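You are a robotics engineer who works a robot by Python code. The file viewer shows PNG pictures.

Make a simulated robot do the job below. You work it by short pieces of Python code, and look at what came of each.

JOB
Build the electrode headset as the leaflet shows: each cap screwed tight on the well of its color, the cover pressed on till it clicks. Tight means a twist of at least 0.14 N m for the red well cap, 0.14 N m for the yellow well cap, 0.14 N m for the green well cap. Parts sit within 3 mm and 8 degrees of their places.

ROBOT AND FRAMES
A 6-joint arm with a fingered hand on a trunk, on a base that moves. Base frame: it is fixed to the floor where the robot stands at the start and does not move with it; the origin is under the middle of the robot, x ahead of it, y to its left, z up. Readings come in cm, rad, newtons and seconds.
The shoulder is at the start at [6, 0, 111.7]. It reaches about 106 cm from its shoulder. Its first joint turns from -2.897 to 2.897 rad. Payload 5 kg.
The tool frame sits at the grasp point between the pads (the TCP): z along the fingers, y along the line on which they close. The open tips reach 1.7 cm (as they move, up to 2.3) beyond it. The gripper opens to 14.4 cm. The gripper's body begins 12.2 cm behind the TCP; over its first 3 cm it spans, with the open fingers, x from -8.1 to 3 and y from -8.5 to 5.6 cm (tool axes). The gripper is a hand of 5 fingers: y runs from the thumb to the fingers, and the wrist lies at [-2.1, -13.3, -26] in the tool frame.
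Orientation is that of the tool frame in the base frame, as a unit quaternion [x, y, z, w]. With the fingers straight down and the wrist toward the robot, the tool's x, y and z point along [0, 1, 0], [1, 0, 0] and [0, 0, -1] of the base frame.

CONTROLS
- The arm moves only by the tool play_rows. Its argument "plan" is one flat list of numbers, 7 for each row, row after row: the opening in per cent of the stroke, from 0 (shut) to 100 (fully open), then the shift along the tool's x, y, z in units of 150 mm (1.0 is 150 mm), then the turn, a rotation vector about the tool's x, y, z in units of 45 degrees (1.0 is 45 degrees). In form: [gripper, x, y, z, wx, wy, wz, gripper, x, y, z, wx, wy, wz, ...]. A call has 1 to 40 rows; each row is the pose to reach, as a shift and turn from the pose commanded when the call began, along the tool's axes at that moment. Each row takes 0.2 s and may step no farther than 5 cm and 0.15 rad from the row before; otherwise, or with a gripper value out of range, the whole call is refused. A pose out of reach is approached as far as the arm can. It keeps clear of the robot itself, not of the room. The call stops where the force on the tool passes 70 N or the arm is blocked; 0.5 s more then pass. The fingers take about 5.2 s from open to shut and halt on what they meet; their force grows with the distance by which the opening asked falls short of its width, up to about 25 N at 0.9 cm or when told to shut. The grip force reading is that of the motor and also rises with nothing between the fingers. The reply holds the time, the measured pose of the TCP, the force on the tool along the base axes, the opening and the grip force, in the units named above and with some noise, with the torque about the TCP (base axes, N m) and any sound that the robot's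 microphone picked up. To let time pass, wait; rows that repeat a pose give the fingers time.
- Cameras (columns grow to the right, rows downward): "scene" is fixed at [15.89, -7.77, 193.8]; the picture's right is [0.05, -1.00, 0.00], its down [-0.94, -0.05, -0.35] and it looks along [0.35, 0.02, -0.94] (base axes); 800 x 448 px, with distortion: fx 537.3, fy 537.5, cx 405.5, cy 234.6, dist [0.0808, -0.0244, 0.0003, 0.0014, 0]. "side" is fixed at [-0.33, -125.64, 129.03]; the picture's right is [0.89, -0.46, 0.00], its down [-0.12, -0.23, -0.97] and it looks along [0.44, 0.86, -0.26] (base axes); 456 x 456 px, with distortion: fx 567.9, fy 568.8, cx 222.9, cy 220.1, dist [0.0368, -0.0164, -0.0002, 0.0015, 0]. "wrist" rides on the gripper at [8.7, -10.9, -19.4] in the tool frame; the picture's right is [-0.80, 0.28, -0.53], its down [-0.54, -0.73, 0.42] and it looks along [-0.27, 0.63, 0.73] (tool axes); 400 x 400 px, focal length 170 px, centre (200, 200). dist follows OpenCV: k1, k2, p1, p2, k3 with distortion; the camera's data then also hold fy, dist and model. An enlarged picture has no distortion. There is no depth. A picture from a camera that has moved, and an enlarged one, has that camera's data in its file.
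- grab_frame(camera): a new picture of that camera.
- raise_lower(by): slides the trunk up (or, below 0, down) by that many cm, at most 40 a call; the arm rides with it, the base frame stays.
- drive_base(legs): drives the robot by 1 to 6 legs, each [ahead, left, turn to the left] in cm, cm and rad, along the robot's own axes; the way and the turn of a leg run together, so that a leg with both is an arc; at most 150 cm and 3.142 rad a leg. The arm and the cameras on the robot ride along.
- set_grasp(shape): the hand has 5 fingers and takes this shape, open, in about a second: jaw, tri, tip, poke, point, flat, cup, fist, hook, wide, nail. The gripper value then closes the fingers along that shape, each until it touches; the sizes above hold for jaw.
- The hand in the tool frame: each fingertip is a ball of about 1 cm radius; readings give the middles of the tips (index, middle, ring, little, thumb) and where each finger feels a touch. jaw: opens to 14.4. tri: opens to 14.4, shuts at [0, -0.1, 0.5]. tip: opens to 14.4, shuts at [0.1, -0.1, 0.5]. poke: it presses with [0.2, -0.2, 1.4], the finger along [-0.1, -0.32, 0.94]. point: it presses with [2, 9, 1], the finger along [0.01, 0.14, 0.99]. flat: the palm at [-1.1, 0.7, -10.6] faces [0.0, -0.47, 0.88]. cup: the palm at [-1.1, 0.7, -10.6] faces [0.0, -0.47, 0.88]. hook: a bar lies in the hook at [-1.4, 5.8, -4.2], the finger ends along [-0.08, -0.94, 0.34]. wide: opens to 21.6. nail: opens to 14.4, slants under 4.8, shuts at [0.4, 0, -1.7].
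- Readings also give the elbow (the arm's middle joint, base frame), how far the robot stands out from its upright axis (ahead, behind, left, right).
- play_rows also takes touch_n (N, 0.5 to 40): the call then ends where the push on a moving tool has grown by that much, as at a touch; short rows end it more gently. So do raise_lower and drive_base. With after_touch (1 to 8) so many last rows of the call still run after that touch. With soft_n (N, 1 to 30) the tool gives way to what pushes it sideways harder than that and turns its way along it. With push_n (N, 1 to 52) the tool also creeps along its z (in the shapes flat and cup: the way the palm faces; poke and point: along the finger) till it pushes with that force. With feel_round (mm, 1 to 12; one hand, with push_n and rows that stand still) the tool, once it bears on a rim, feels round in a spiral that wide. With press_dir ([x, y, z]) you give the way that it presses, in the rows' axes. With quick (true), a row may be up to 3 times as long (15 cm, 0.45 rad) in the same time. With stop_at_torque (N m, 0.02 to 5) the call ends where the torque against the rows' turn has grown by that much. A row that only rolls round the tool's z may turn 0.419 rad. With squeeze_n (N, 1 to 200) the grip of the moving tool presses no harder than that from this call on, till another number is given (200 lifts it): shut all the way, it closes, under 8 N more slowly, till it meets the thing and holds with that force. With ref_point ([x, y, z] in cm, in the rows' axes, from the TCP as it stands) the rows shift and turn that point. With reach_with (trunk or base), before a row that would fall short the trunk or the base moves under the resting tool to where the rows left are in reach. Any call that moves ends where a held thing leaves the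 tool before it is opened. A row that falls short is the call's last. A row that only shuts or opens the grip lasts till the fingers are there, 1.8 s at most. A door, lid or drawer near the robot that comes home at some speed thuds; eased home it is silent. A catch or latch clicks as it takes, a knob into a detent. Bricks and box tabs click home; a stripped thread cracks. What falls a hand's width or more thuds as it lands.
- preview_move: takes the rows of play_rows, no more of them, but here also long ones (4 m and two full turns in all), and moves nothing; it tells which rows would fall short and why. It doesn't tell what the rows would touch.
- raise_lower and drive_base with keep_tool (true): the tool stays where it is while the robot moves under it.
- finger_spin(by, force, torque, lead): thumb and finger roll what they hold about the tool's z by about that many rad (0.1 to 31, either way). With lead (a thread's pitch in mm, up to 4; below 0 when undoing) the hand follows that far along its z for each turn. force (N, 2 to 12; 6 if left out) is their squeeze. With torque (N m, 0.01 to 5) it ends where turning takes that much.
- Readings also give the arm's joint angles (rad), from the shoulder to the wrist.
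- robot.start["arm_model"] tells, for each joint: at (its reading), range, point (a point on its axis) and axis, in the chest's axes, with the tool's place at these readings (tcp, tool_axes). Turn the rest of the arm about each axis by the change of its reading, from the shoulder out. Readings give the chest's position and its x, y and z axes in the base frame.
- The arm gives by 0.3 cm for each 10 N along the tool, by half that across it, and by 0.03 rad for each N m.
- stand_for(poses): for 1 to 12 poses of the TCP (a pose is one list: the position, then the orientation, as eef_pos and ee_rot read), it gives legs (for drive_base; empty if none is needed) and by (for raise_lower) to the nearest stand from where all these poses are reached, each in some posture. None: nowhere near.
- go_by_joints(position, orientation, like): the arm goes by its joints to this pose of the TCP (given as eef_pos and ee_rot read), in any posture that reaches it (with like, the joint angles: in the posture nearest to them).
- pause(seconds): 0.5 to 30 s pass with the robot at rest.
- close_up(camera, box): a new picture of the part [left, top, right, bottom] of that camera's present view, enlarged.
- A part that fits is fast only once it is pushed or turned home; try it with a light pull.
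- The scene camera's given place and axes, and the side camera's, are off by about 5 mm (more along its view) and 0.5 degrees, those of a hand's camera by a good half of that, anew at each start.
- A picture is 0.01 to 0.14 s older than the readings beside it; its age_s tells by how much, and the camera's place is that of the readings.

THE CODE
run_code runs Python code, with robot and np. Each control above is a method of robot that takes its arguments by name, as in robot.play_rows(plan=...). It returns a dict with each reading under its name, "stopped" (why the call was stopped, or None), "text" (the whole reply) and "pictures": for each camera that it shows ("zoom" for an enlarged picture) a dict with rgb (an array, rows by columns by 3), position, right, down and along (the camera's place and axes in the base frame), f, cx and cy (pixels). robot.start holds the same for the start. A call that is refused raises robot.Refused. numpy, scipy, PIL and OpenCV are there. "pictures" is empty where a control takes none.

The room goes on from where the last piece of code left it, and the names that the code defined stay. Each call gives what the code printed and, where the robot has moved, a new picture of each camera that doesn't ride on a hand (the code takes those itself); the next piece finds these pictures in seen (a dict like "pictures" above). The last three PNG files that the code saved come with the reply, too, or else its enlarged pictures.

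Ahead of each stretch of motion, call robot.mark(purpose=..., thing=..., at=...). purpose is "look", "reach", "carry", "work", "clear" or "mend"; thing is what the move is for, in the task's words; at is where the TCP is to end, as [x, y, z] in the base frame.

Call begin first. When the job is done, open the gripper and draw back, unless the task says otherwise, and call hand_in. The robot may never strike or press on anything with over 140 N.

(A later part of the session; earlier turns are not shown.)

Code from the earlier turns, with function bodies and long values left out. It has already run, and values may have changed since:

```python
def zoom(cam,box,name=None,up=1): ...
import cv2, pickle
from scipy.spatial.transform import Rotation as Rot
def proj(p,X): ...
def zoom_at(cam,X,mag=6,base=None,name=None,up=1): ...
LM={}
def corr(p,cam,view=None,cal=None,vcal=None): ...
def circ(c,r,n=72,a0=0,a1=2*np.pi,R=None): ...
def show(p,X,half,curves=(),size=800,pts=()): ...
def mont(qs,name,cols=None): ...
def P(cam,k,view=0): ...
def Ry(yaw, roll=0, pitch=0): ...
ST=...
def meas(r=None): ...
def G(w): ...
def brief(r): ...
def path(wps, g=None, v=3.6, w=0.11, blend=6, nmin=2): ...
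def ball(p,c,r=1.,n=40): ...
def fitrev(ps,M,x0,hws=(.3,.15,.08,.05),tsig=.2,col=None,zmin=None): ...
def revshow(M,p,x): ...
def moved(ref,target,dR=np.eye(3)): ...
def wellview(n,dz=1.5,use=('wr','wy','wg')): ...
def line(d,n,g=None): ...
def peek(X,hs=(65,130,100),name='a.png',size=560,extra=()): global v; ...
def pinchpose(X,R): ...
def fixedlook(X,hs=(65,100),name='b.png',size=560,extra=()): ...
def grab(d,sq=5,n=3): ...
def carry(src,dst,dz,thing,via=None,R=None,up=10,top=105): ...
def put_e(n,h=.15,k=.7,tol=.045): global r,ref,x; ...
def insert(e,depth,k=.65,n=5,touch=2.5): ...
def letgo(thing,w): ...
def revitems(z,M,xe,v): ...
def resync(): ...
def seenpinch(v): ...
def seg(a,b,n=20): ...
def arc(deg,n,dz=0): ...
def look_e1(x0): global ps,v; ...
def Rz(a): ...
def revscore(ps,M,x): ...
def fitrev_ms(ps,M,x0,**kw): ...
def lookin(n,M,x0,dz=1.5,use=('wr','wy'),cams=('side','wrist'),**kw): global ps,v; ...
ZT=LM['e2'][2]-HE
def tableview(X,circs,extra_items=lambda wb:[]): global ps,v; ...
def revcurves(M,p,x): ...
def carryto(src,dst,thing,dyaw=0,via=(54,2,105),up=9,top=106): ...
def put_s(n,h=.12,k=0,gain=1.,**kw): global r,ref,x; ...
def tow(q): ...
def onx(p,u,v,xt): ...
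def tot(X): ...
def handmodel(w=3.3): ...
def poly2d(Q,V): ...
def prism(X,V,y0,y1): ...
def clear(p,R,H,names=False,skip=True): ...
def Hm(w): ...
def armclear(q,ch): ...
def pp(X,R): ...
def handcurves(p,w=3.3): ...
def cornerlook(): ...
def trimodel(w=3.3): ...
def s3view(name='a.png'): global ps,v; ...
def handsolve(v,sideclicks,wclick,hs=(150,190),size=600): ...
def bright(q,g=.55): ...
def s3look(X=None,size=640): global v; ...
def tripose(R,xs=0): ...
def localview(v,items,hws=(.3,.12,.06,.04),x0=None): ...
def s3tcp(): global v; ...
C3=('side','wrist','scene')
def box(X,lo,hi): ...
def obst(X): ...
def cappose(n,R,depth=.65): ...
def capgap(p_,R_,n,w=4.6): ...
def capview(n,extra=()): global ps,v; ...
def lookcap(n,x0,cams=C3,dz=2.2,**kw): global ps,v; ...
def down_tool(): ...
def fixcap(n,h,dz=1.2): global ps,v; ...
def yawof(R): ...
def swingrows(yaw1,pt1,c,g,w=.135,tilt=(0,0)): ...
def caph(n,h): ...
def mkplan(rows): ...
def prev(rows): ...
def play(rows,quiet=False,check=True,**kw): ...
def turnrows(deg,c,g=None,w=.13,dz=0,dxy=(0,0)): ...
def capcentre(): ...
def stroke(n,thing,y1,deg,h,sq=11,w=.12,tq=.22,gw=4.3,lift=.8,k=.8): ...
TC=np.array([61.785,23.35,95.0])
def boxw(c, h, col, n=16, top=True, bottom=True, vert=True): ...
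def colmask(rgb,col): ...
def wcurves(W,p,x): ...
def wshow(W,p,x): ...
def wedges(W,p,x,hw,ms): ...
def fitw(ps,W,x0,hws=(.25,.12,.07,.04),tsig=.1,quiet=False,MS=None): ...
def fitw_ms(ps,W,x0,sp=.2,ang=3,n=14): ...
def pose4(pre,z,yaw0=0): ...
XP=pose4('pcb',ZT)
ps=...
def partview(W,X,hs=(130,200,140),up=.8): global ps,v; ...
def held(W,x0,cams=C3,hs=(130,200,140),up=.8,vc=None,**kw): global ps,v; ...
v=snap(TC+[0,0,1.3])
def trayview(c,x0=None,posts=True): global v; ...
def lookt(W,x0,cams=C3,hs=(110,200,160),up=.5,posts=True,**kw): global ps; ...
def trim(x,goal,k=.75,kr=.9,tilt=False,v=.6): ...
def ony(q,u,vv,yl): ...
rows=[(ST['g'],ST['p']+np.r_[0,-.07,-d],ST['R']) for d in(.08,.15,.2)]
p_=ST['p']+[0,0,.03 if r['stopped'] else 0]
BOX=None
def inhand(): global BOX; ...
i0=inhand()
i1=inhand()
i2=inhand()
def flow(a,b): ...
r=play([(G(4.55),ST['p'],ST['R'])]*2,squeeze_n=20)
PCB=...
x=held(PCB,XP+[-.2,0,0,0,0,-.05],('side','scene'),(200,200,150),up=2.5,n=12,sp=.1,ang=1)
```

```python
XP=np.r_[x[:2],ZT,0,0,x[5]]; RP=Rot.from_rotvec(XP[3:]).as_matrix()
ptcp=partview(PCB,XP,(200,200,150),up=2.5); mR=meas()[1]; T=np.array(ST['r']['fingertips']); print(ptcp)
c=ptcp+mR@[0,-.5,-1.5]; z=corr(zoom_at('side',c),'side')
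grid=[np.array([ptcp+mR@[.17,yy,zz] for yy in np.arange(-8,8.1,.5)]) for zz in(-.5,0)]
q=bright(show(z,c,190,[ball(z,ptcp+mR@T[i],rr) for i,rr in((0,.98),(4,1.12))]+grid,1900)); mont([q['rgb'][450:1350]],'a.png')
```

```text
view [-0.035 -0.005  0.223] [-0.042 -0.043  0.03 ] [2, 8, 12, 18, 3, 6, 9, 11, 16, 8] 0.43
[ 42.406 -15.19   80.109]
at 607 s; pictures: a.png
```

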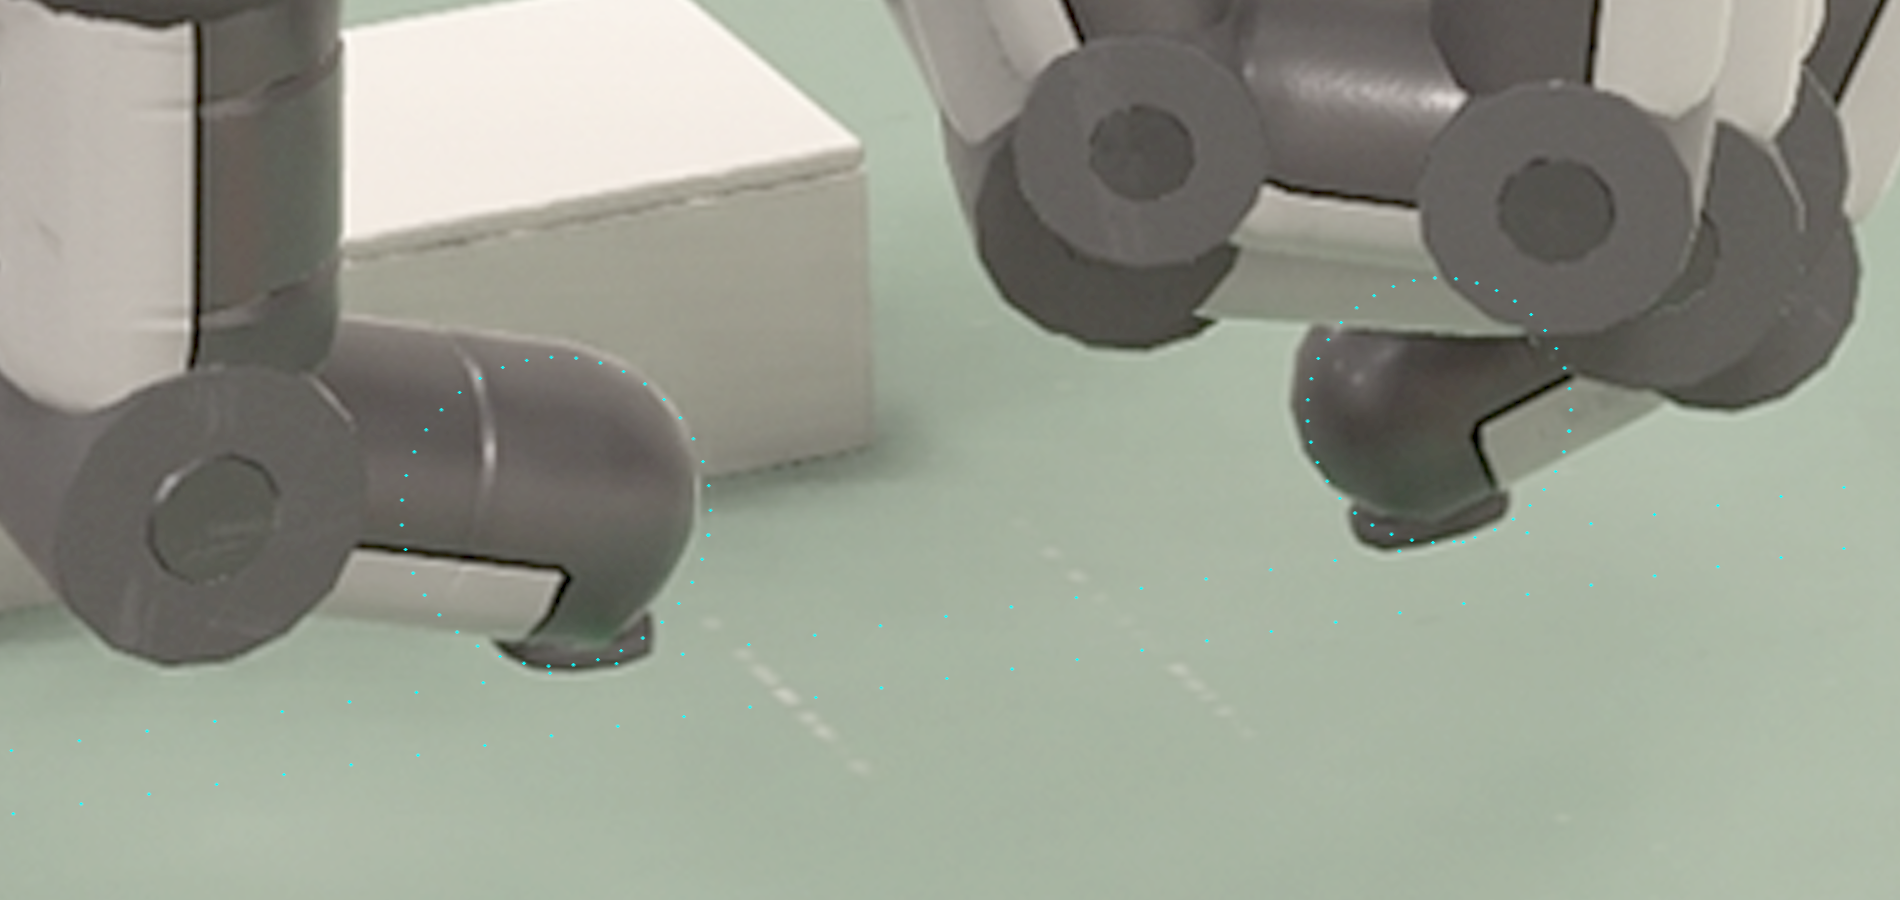

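```python
NT=np.array([.17,-.08,-.6]); R_=Ry(np.degrees(XP[5])); TP=XP[:3]-R_@NT
resync(); d=TP+[0,0,.45]-(ptcp+[0,0,.08])
robot.mark(purpose='reach',thing='board',at=list(TP))
r=play(path([(ST['p']+d,R_)],v=1.3,nmin=3))
ptcp=partview(PCB,XP,(170,200,150),up=.8); print(TP-ptcp,r['fingertips'])
```

```text
t 608.7 pos [42.4, -15.47, 75.87] q [0.758, 0.652, -0.003, 0.0] F [-0.1, 0.4, 0.3] T [0.01, 0.02, -0.01] w 4.41 gf 0.1 stopped None
  tips [[0.18, 3.32, -1.59], [0.16, -3.43, -1.78]] q [0.836, -0.08, 0.0, 2.18, 0.506, 0.754, -1.398] {"joints allow a turn about the tool's z of": [0.175, -1.571]}
view [-0.008 -0.005  0.111] [-0.026 -0.044 -0.026] [0, 8, 10, 7, 6, 6, 11, 11, 14, 1] 0.43
[-0.048  0.046 -0.447] [[0.18, 3.32, -1.59], [-1.15, -0.53, -6.69], [-3.53, -0.99, -7.9], [-5.2, -1.15, -8.76], [0.16, -3.43, -1.78]]
at 609 s; pictures: scene, side, a.png
```

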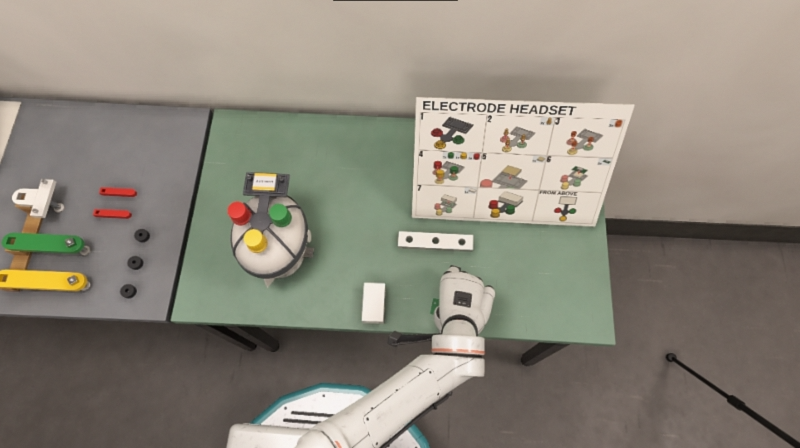

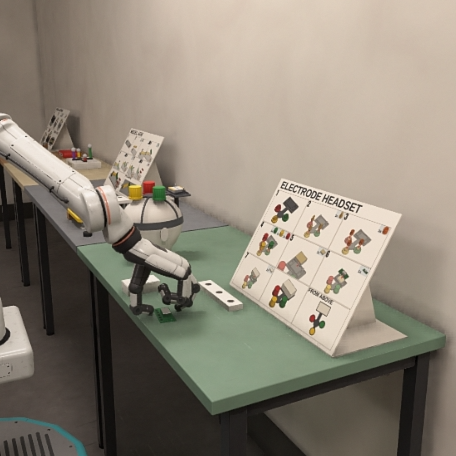

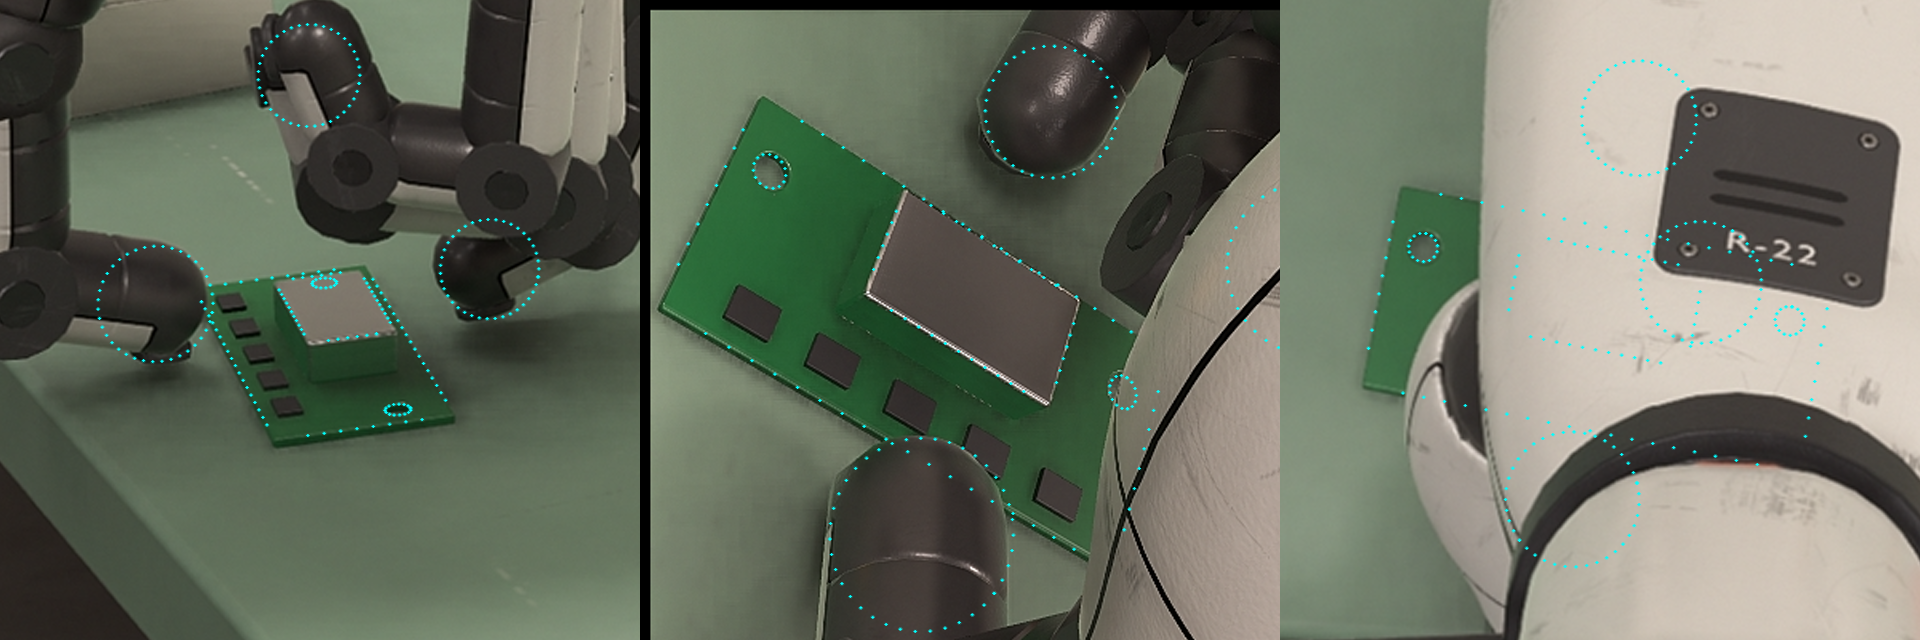

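```python
r=play([(ST['g'],ST['p'],ST['R'])]*5,push_n=3)
r=play([(0,ST['p'],ST['R'])]*6,push_n=3,squeeze_n=5); print(r['fingertips'])
x=held(PCB,XP,('side','scene'),(120,200,150),up=.6,n=16,sp=.12,ang=2.5); print(x[:3]-XP[:3])
mont([bright(show(ps[0],XP[:3]+[0,0,.5],100,[],1200))['rgb'][200:1000]],'b.png')
```

```text
t 609.9 pos [42.46, -15.36, 75.51] q [0.758, 0.652, -0.002, 0.0] F [1.1, 0.0, 2.7] T [-0.01, -0.02, 0.0] w 4.45 gf 0.1 stopped None
  tips [[0.2, 3.32, -1.79], [0.16, -3.43, -1.78]] q [0.836, -0.075, 0.0, 2.187, 0.524, 0.744, -1.412] {'mean force': [0.12, 0.18, 0.36], 'touch': [[0.82, 2.76, -0.64], None, None, None, None], "joints allow a turn about the tool's z of": [0.175, -1.571]}
t 612.1 pos [42.46, -15.37, 75.49] q [0.759, 0.651, -0.001, 0.001] F [1.4, 0.4, 3.5] T [0.02, -0.02, 0.03] w 2.93 gf 4.8 stopped None
  tips [[0.32, 2.33, -1.57], [0.32, -2.69, -1.89]] q [0.84, -0.075, 0.0, 2.189, 0.531, 0.742, -1.419] {'mean force': [0.77, 0.41, 2.74], 'touch': [[0.07, 1.82, -0.71], None, None, None, [-0.3, -1.86, -0.68]], "joints allow a turn about the tool's z of": [0.175, -1.571]}
[[0.32, 2.33, -1.57], [-1.17, -0.36, -8.07], [-3.57, -0.86, -9.01], [-5.2, -0.8, -9.88], [0.32, -2.69, -1.89]]
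fit [ 42.214 -14.992  76.009] rot [ 0.253 -1.062 -9.143] [69, 23] 0.26 score 67
[ 0.004  0.009 -0.001]
at 612 s; pictures: scene, side, a.png, b.png
```

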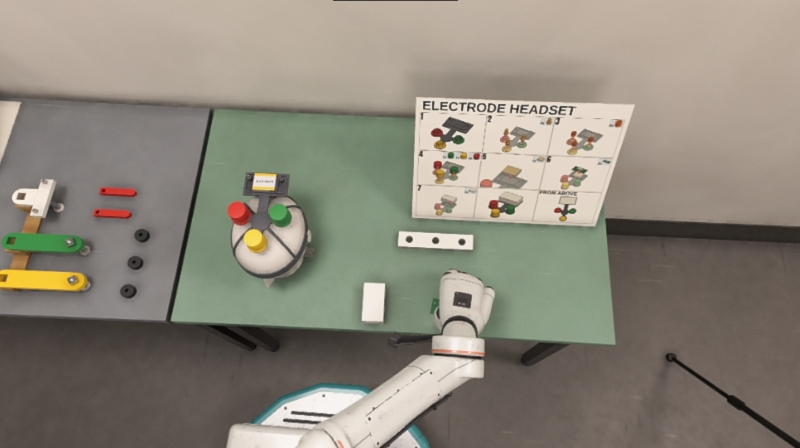

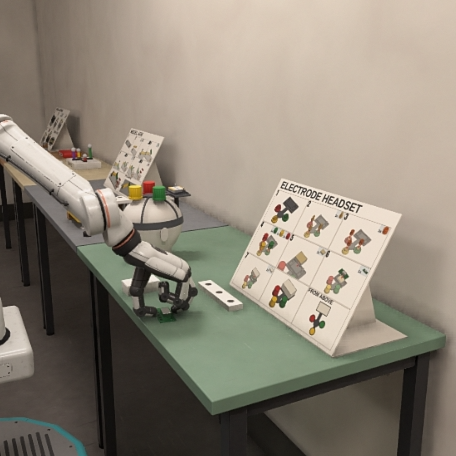

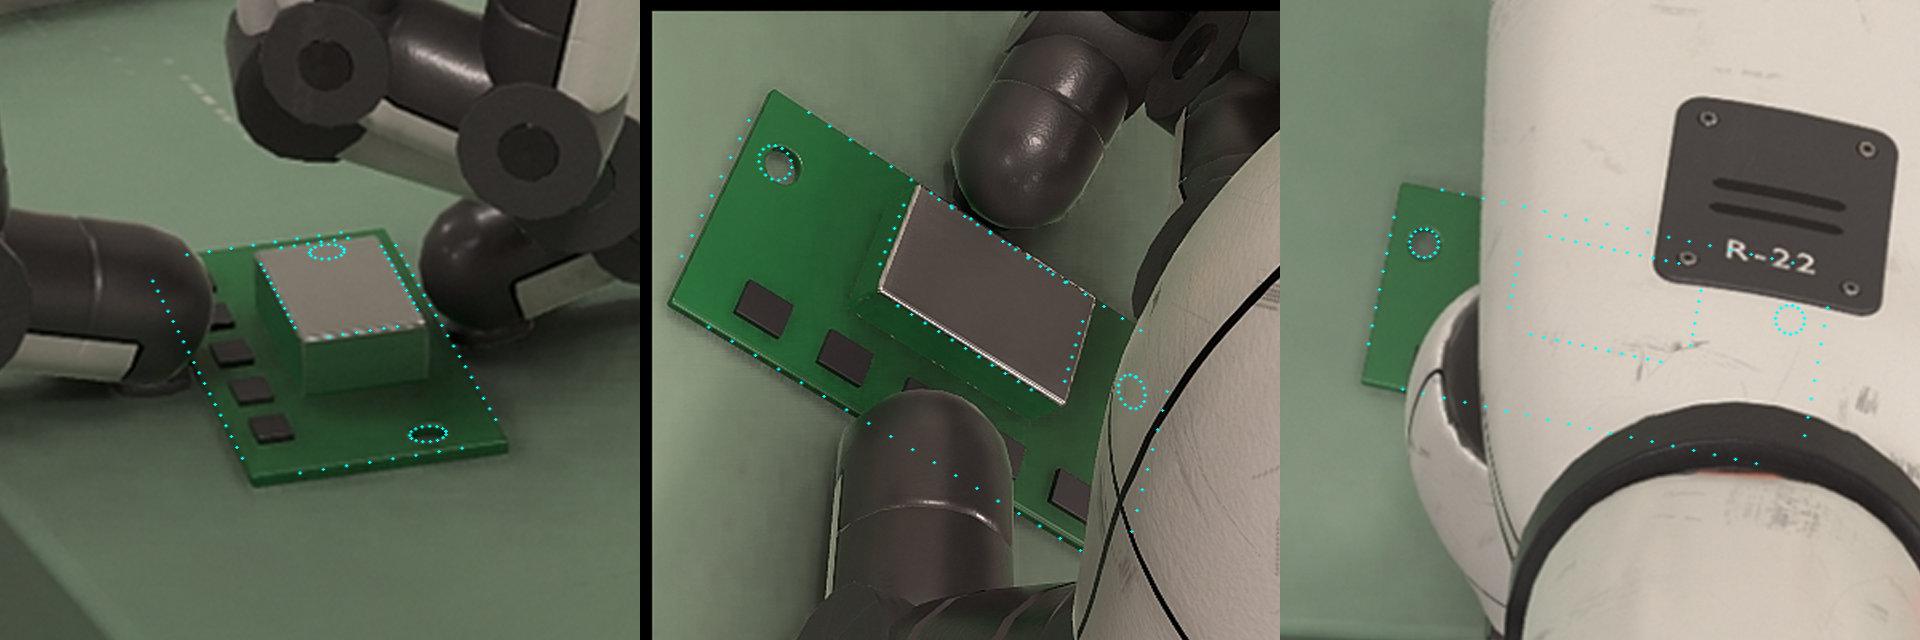

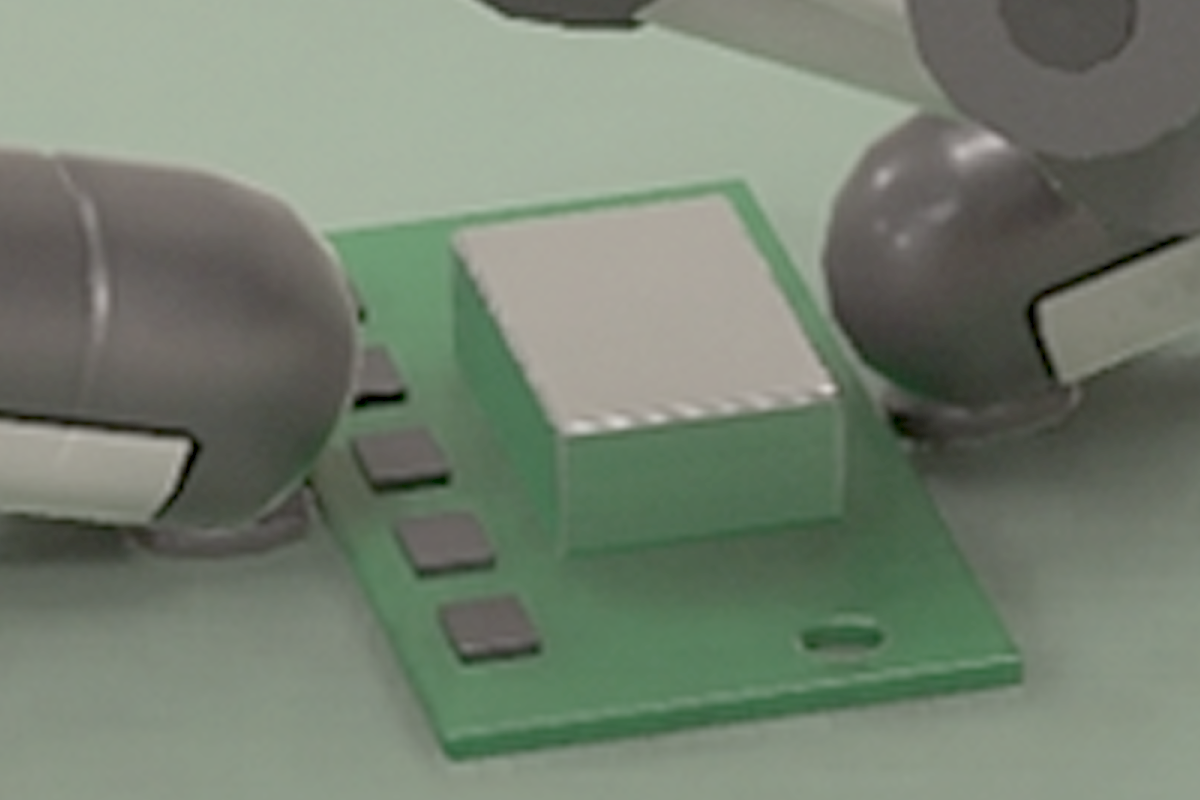

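```python
robot.mark(purpose='carry',thing='board',at=list(TC+[0,0,.6]))
BOX=None
wb=robot.grab_frame(camera='wrist')['pictures']['wrist']; mp,mR=meas(); u,vv=proj(wb,mp+mR@[.8,0,-.8])[0]; BOX=[u-38,vv-38,u+38,vv+38]
i0=inhand()
r=play(line([0,0,1.0],3)); i1=inhand(); print(r['fingertips']); i2=i1
if not r['stopped']:
    r=robot.pause(seconds=1.0); ST['r']=r; brief(r); i2=inhand()
mont([cv2.resize(a,(660,660),interpolation=cv2.INTER_CUBIC) for a in(i0,i1,i2)],'b.png')
print(flow(i0,i1).T); print(flow(i1,i2).T)
x=held(PCB,XP+[0,0,.9,0,0,0],('side','scene'),(120,200,150),n=16,sp=.12,ang=3); print(x[:3]-XP[:3])
mont([bright(show(ps[0],XP[:3]+[0,0,1.4],100,[],1200))['rgb'][200:1000]],'c.png')
```

```text
t 613.0 pos [42.44, -15.41, 76.24] q [0.759, 0.651, -0.002, 0.0] F [-0.6, -0.2, -0.3] T [-0.01, 0.01, -0.01] w 2.89 gf 4.7 stopped None
  tips [[0.32, 2.33, -1.57], [0.32, -2.69, -1.89]] q [0.84, -0.086, 0.0, 2.175, 0.503, 0.764, -1.398] {'touch': [[-0.32, 1.73, -0.7], None, None, None, [-0.34, -1.91, -0.68]], "joints allow a turn about the tool's z of": [0.175, -1.571]}
[[0.32, 2.33, -1.57], [-1.17, -0.36, -8.07], [-3.61, -0.77, -9.05], [-5.2, -0.8, -9.88], [0.32, -2.69, -1.89]]
t 614.0 pos [42.45, -15.39, 76.21] q [0.759, 0.651, -0.002, 0.0] F [1.0, 0.1, 0.0] T [0.02, -0.01, -0.01] w 2.89 gf 5.2 stopped None
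  tips [[0.32, 2.33, -1.57], [0.32, -2.69, -1.89]] q [0.84, -0.086, 0.0, 2.176, 0.503, 0.763, -1.398] {'mean force': [-0.23, -0.05, -0.15], 'touch': [[-0.29, 1.71, -0.7], None, None, None, [-0.28, -1.9, -0.72]]}
[[269.  169.  189.  278.  242.  262.  237.   52.  210.   88.  124.  186. ]
 [254.  192.  135.  336.  313.  309.  238.  201.  220.  206.  121.  205. ]
 [ -0.5  -2.   -2.2   0.2  23.4 -14.4  -3.3  -5.3 -35.7 -28.8  -9.1  -0.2]
 [ -0.7   0.1   0.4  -0.9  12.8  19.3  -1.9  10.9 -21.   10.    0.4   0.9]]
[[268.  167.  187.  278.  280.  243.  122.   87.  307.  241.  252.  132. ]
 [254.  192.  137.  335.  319.  313.  123.  206.  211.  297.  247.  233. ]
 [  0.   -0.    0.1   0.   -0.   -0.   -0.    0.   -0.    0.    0.    0. ]
 [ -0.   -0.   -0.1  -0.   -0.   -0.    0.    0.   -0.   -0.    0.   -0. ]]
fit [ 42.206 -15.028  76.795] rot [-1.349 -0.512 -9.164] [64, 13] 0.32 score 55
[-0.003 -0.026  0.785]
at 614 s; pictures: scene, side, b.png, a.png, c.png
```

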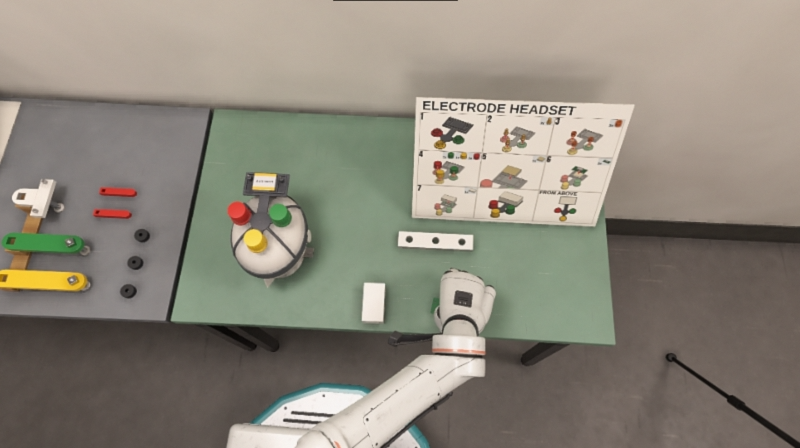

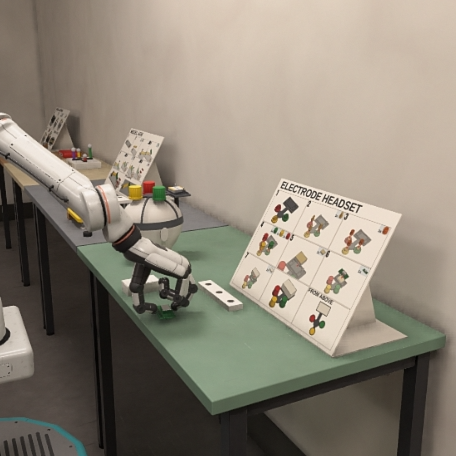

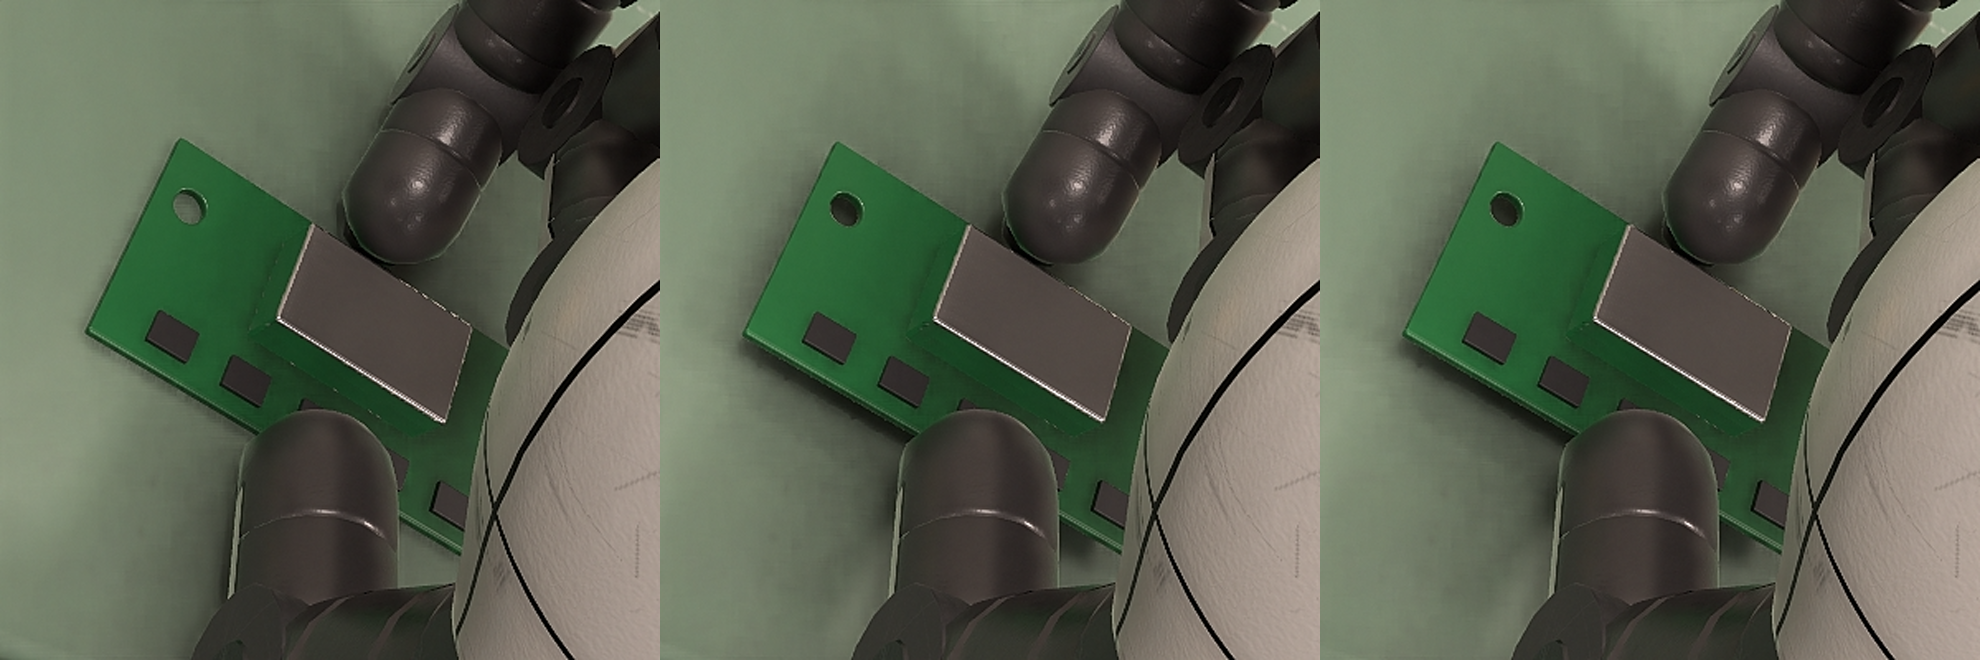

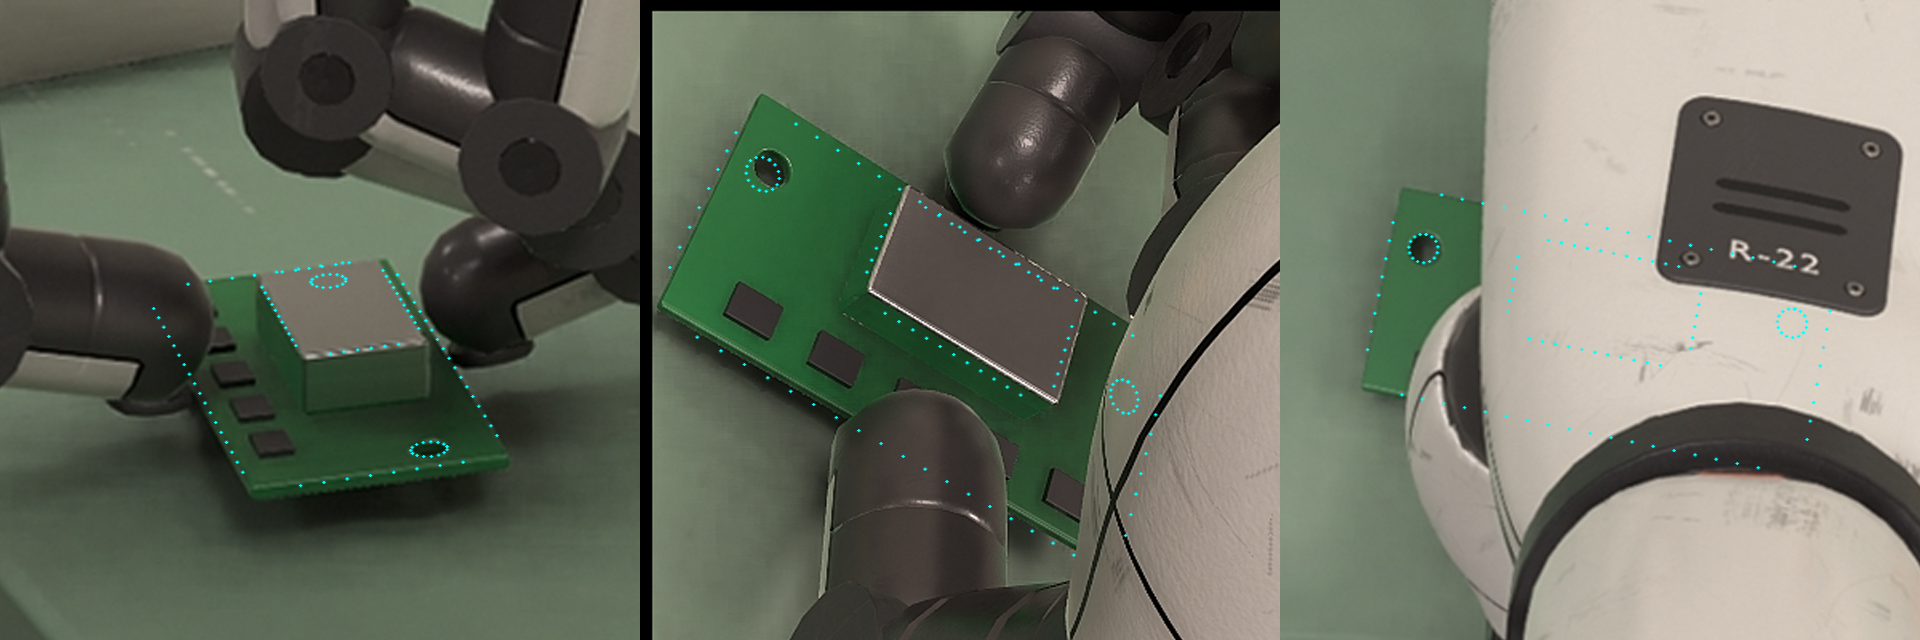

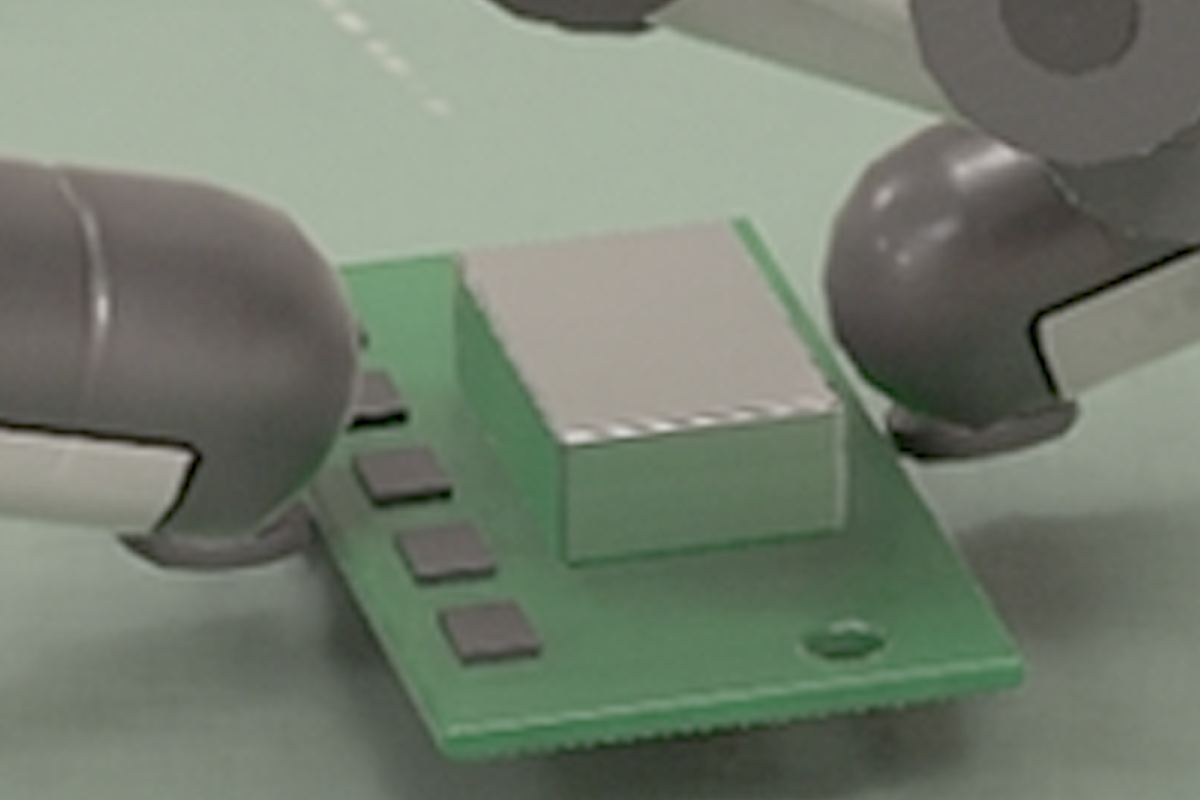

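```python
xp=x.copy(); resync()
Pts,N=handmodel(3); ex=np.array([[.3,-6,-2,1.6],[.3,-4.3,-1.9,1.4],[.3,5.2,-2.3,1.4]]+[[sx*3.8,sy*1.8,-.6,.2] for sx in(1,-1) for sy in(1,-1)]); keep=Pts[:,2]<-1.6
NM=(np.vstack([Pts[keep],ex]),[n for n,k in zip(N,keep) if k]+['x']*len(ex))
OFF=np.array([.1,.17,.1])
src=ST['p']+OFF+ST['R']@np.array([.2,-.08,-.58]); dst=TC+[0,0,2.75]; dR=Rot.from_rotvec(-xp[3:]*[1,0,1]).as_matrix()
tgt=moved(src,dst,dR)
rows=path([moved(src,src+[.5,1,8]),moved(src,np.array([55,6,100.5]),dR),moved(src,np.r_[dst[:2],102.5],dR),tgt],blend=8,v=2.4)
cl=[clear(p,R,NM) for g,p,R in rows]; print(len(rows),cl,[p.round(1) for g,p,R in rows[-5:]]); assert min(cl[2:-4])>2
r=play(rows+[rows[-1]]); i3=inhand(); print(flow(i2,i3).T)
x=lookt(PCB,np.r_[dst,0,0,0],hs=(120,200,170),up=0,posts=False,sp=.15,ang=1.5,n=20)
```

```text
29 [2.4, 3.52, 5.3, 7.54, 9.0, 9.0, 9.0, 9.0, 9.0, 9.0, 9.0, 9.0, 9.0, 9.0, 9.0, 8.9, 7.18, 5.53, 4.09, 3.21, 3.27, 3.5, 3.73, 3.87, 3.54, 2.16, 0.66, -0.27, -0.62] [array([ 61.5,  22.4, 101.2]), array([61.8, 23. , 99.8]), array([61.8, 23. , 98.3]), array([61.8, 23. , 97.4]), array([61.8, 23. , 97.1])]
t 620.7 pos [61.59, 22.91, 97.07] q [0.703, 0.711, 0.009, -0.01] F [0.5, -0.1, -0.3] T [-0.03, 0.01, 0.02] w 2.89 gf 4.9 stopped None
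  tips [[0.32, 2.33, -1.57], [0.32, -2.69, -1.89]] q [-0.164, -0.007, 0.0, 1.576, -0.36, 1.087, -0.138] {'touch': [[-0.2, 1.73, -0.61], None, None, None, [-0.31, -1.92, -0.67]], "joints allow a turn about the tool's z of": [1.745, -1.92]}
[[ 268.   167.   187.   278.   280.   243.   122.   251.    87.   307.   132.   241. ]
 [ 254.   192.   137.   335.   319.   313.   123.   243.   206.   211.   233.   297. ]
 [  -0.1   -1.9   -6.3    0.1   -0.9    0.2  -32.5   35.6 -149.1    0.5   -0.8   15.6]
 [  -0.4   -0.1   64.9   -1.6    7.3   -0.1   -6.6   14.     0.9   -0.7    0.6  124.4]]
view [-0.045  0.026 -0.065] [-0.062  0.111 -0.072] [20, 14, 7, 46, 50] 0.26
fit [61.654 23.437 97.571] rot [0.669 0.667 4.262] [49, 14] 0.24 score 46
 fixed only [-0.131  0.087  2.571]
fit [61.473 23.37  97.643] rot [-1.37  -0.156 -0.167] [49, 62, 21] 0.35 score 83
 all [-0.312  0.02   2.643]
at 621 s; pictures: scene, side, b.png, a.png
```

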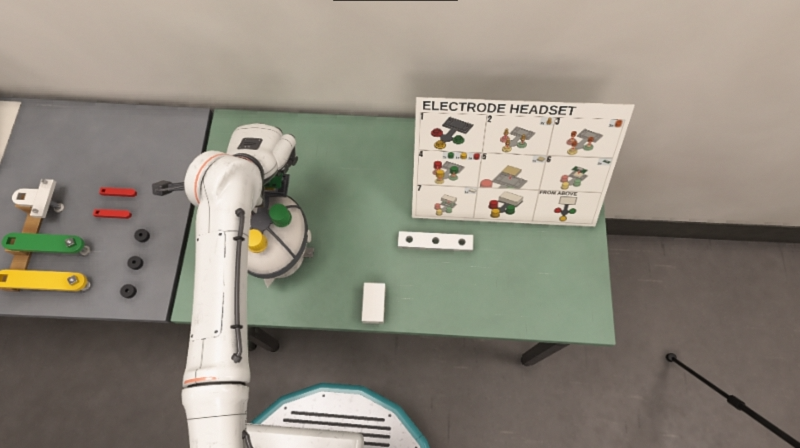

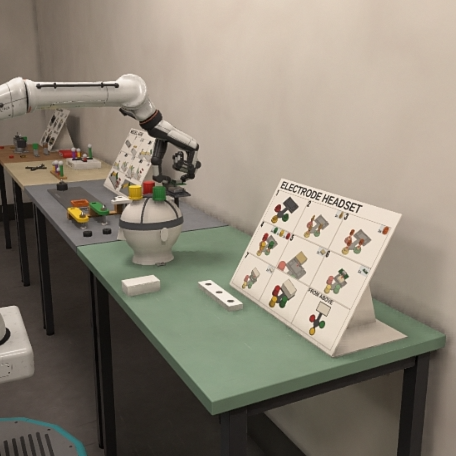

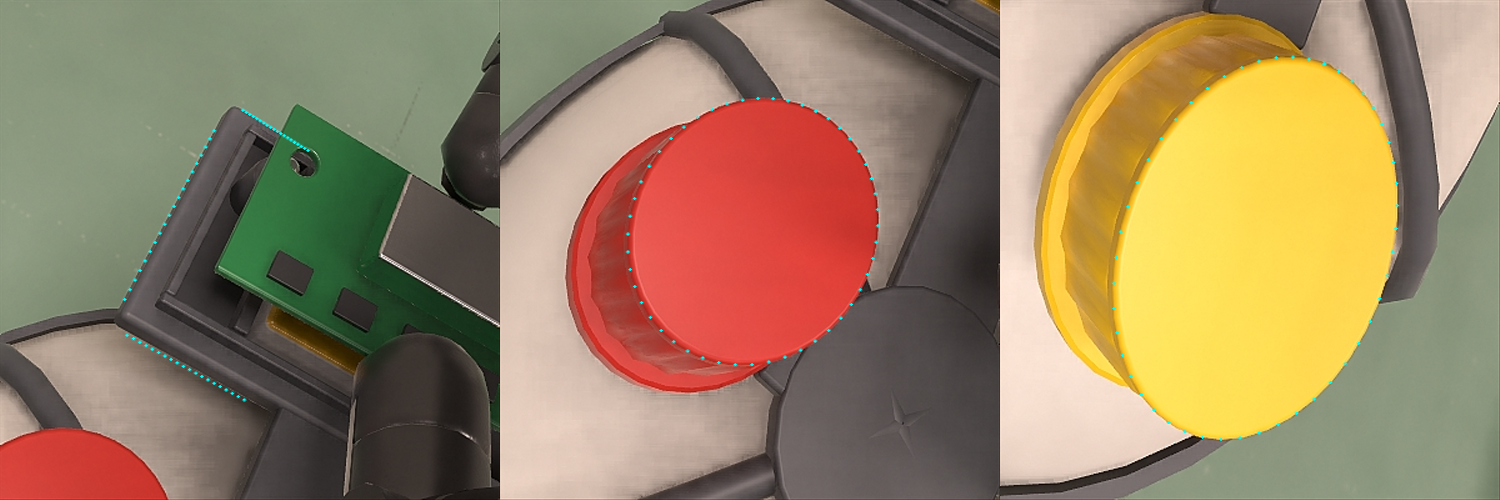

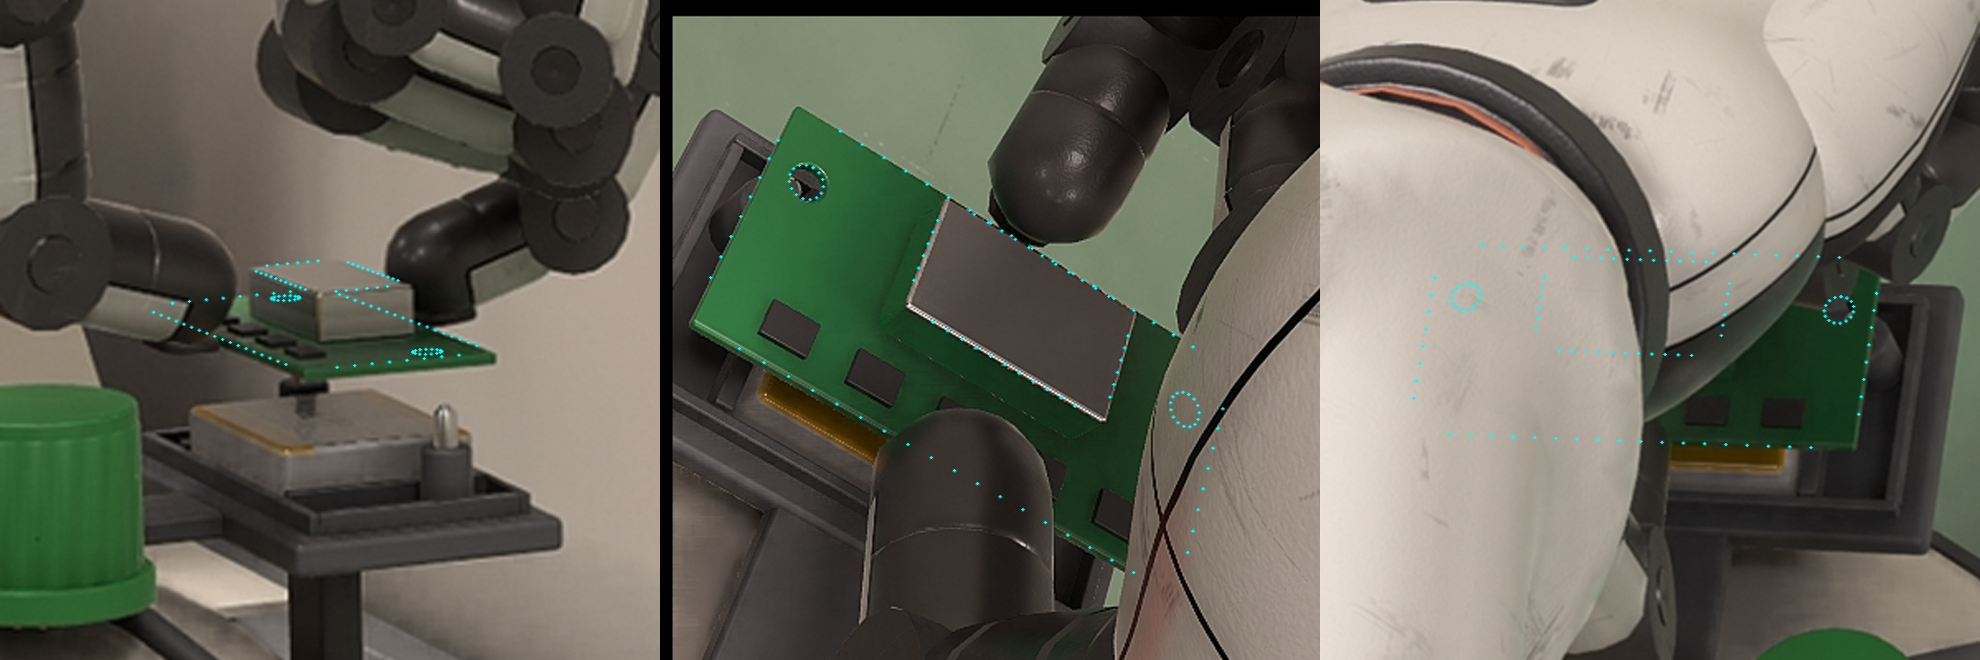

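```python
def lookt(W,x0,cams=C3,hs=(110,200,160),up=.5,posts=True,**kw):
    global ps
    c=x0[:3]+[0,0,up]; trayview(c,posts=posts)
    ps=[P(c_,'tip',v) for c_ in cams]; x=fitw_ms(ps,W,x0,**kw); print(' all',x[:3]-TC)
    mont([show(P(c_,'tip',v),c,h,wshow(W,P(c_,'tip',v),x),660) for c_,h in zip(C3,hs)],'a.png'); return x
def holes(x):
    R=Rot.from_rotvec(x[3:]).as_matrix(); qs=[]
    for k,s in(('pinH',1),('pinL',-1)):
        h=x[:3]+R@[.79,s*3.2,0]; print(k,h-LM[k])
    for c,k,hh in(('wrist','pinH',45),('scene','pinL',40),('side','pinL',35)):
        p=P(c,'tip',v); qs.append(bright(show(p,LM[k],hh,wshow(PCB,p,x),600,pts=[np.r_[LM[k][:2],x[2]+.164]]),.7))
    mont(qs,'b.png')
GP=np.array([61.782,23.346,95.])
x=lookt(PCB,trim(x,GP+[0,0,2.25],k=.8,tilt=True,kr=.8),hs=(120,200,170),up=0,posts=False,sp=.08,ang=.7,n=10); holes(x)
```

```text
t 621.6 pos [61.82, 22.98, 96.83] q [0.703, 0.711, 0.013, -0.016] F [0.9, -0.2, -0.6] T [0.0, 0.03, -0.03] w 2.89 gf 5.2 stopped None
  tips [[0.32, 2.33, -1.57], [0.32, -2.69, -1.89]] q [-0.154, 0.002, 0.0, 1.573, -0.337, 1.082, -0.15] {'touch': [[-0.31, 1.67, -0.7], None, None, None, [-0.28, -1.95, -0.72]], "joints allow a turn about the tool's z of": [1.745, -1.92]}
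view [-0.1    0.025 -0.03 ] [-0.055  0.208 -0.032] [20, 15, 4, 44, 49] 0.27
fit [61.715 23.23  97.444] rot [-0.758  0.019 -0.307] [52, 64, 17] 0.4 score 83
 all [-0.07  -0.12   2.444]
pinH [-0.054 -0.12   0.48 ]
pinL [-0.089 -0.12   0.565]
at 622 s; pictures: scene, side, a.png, b.png
```

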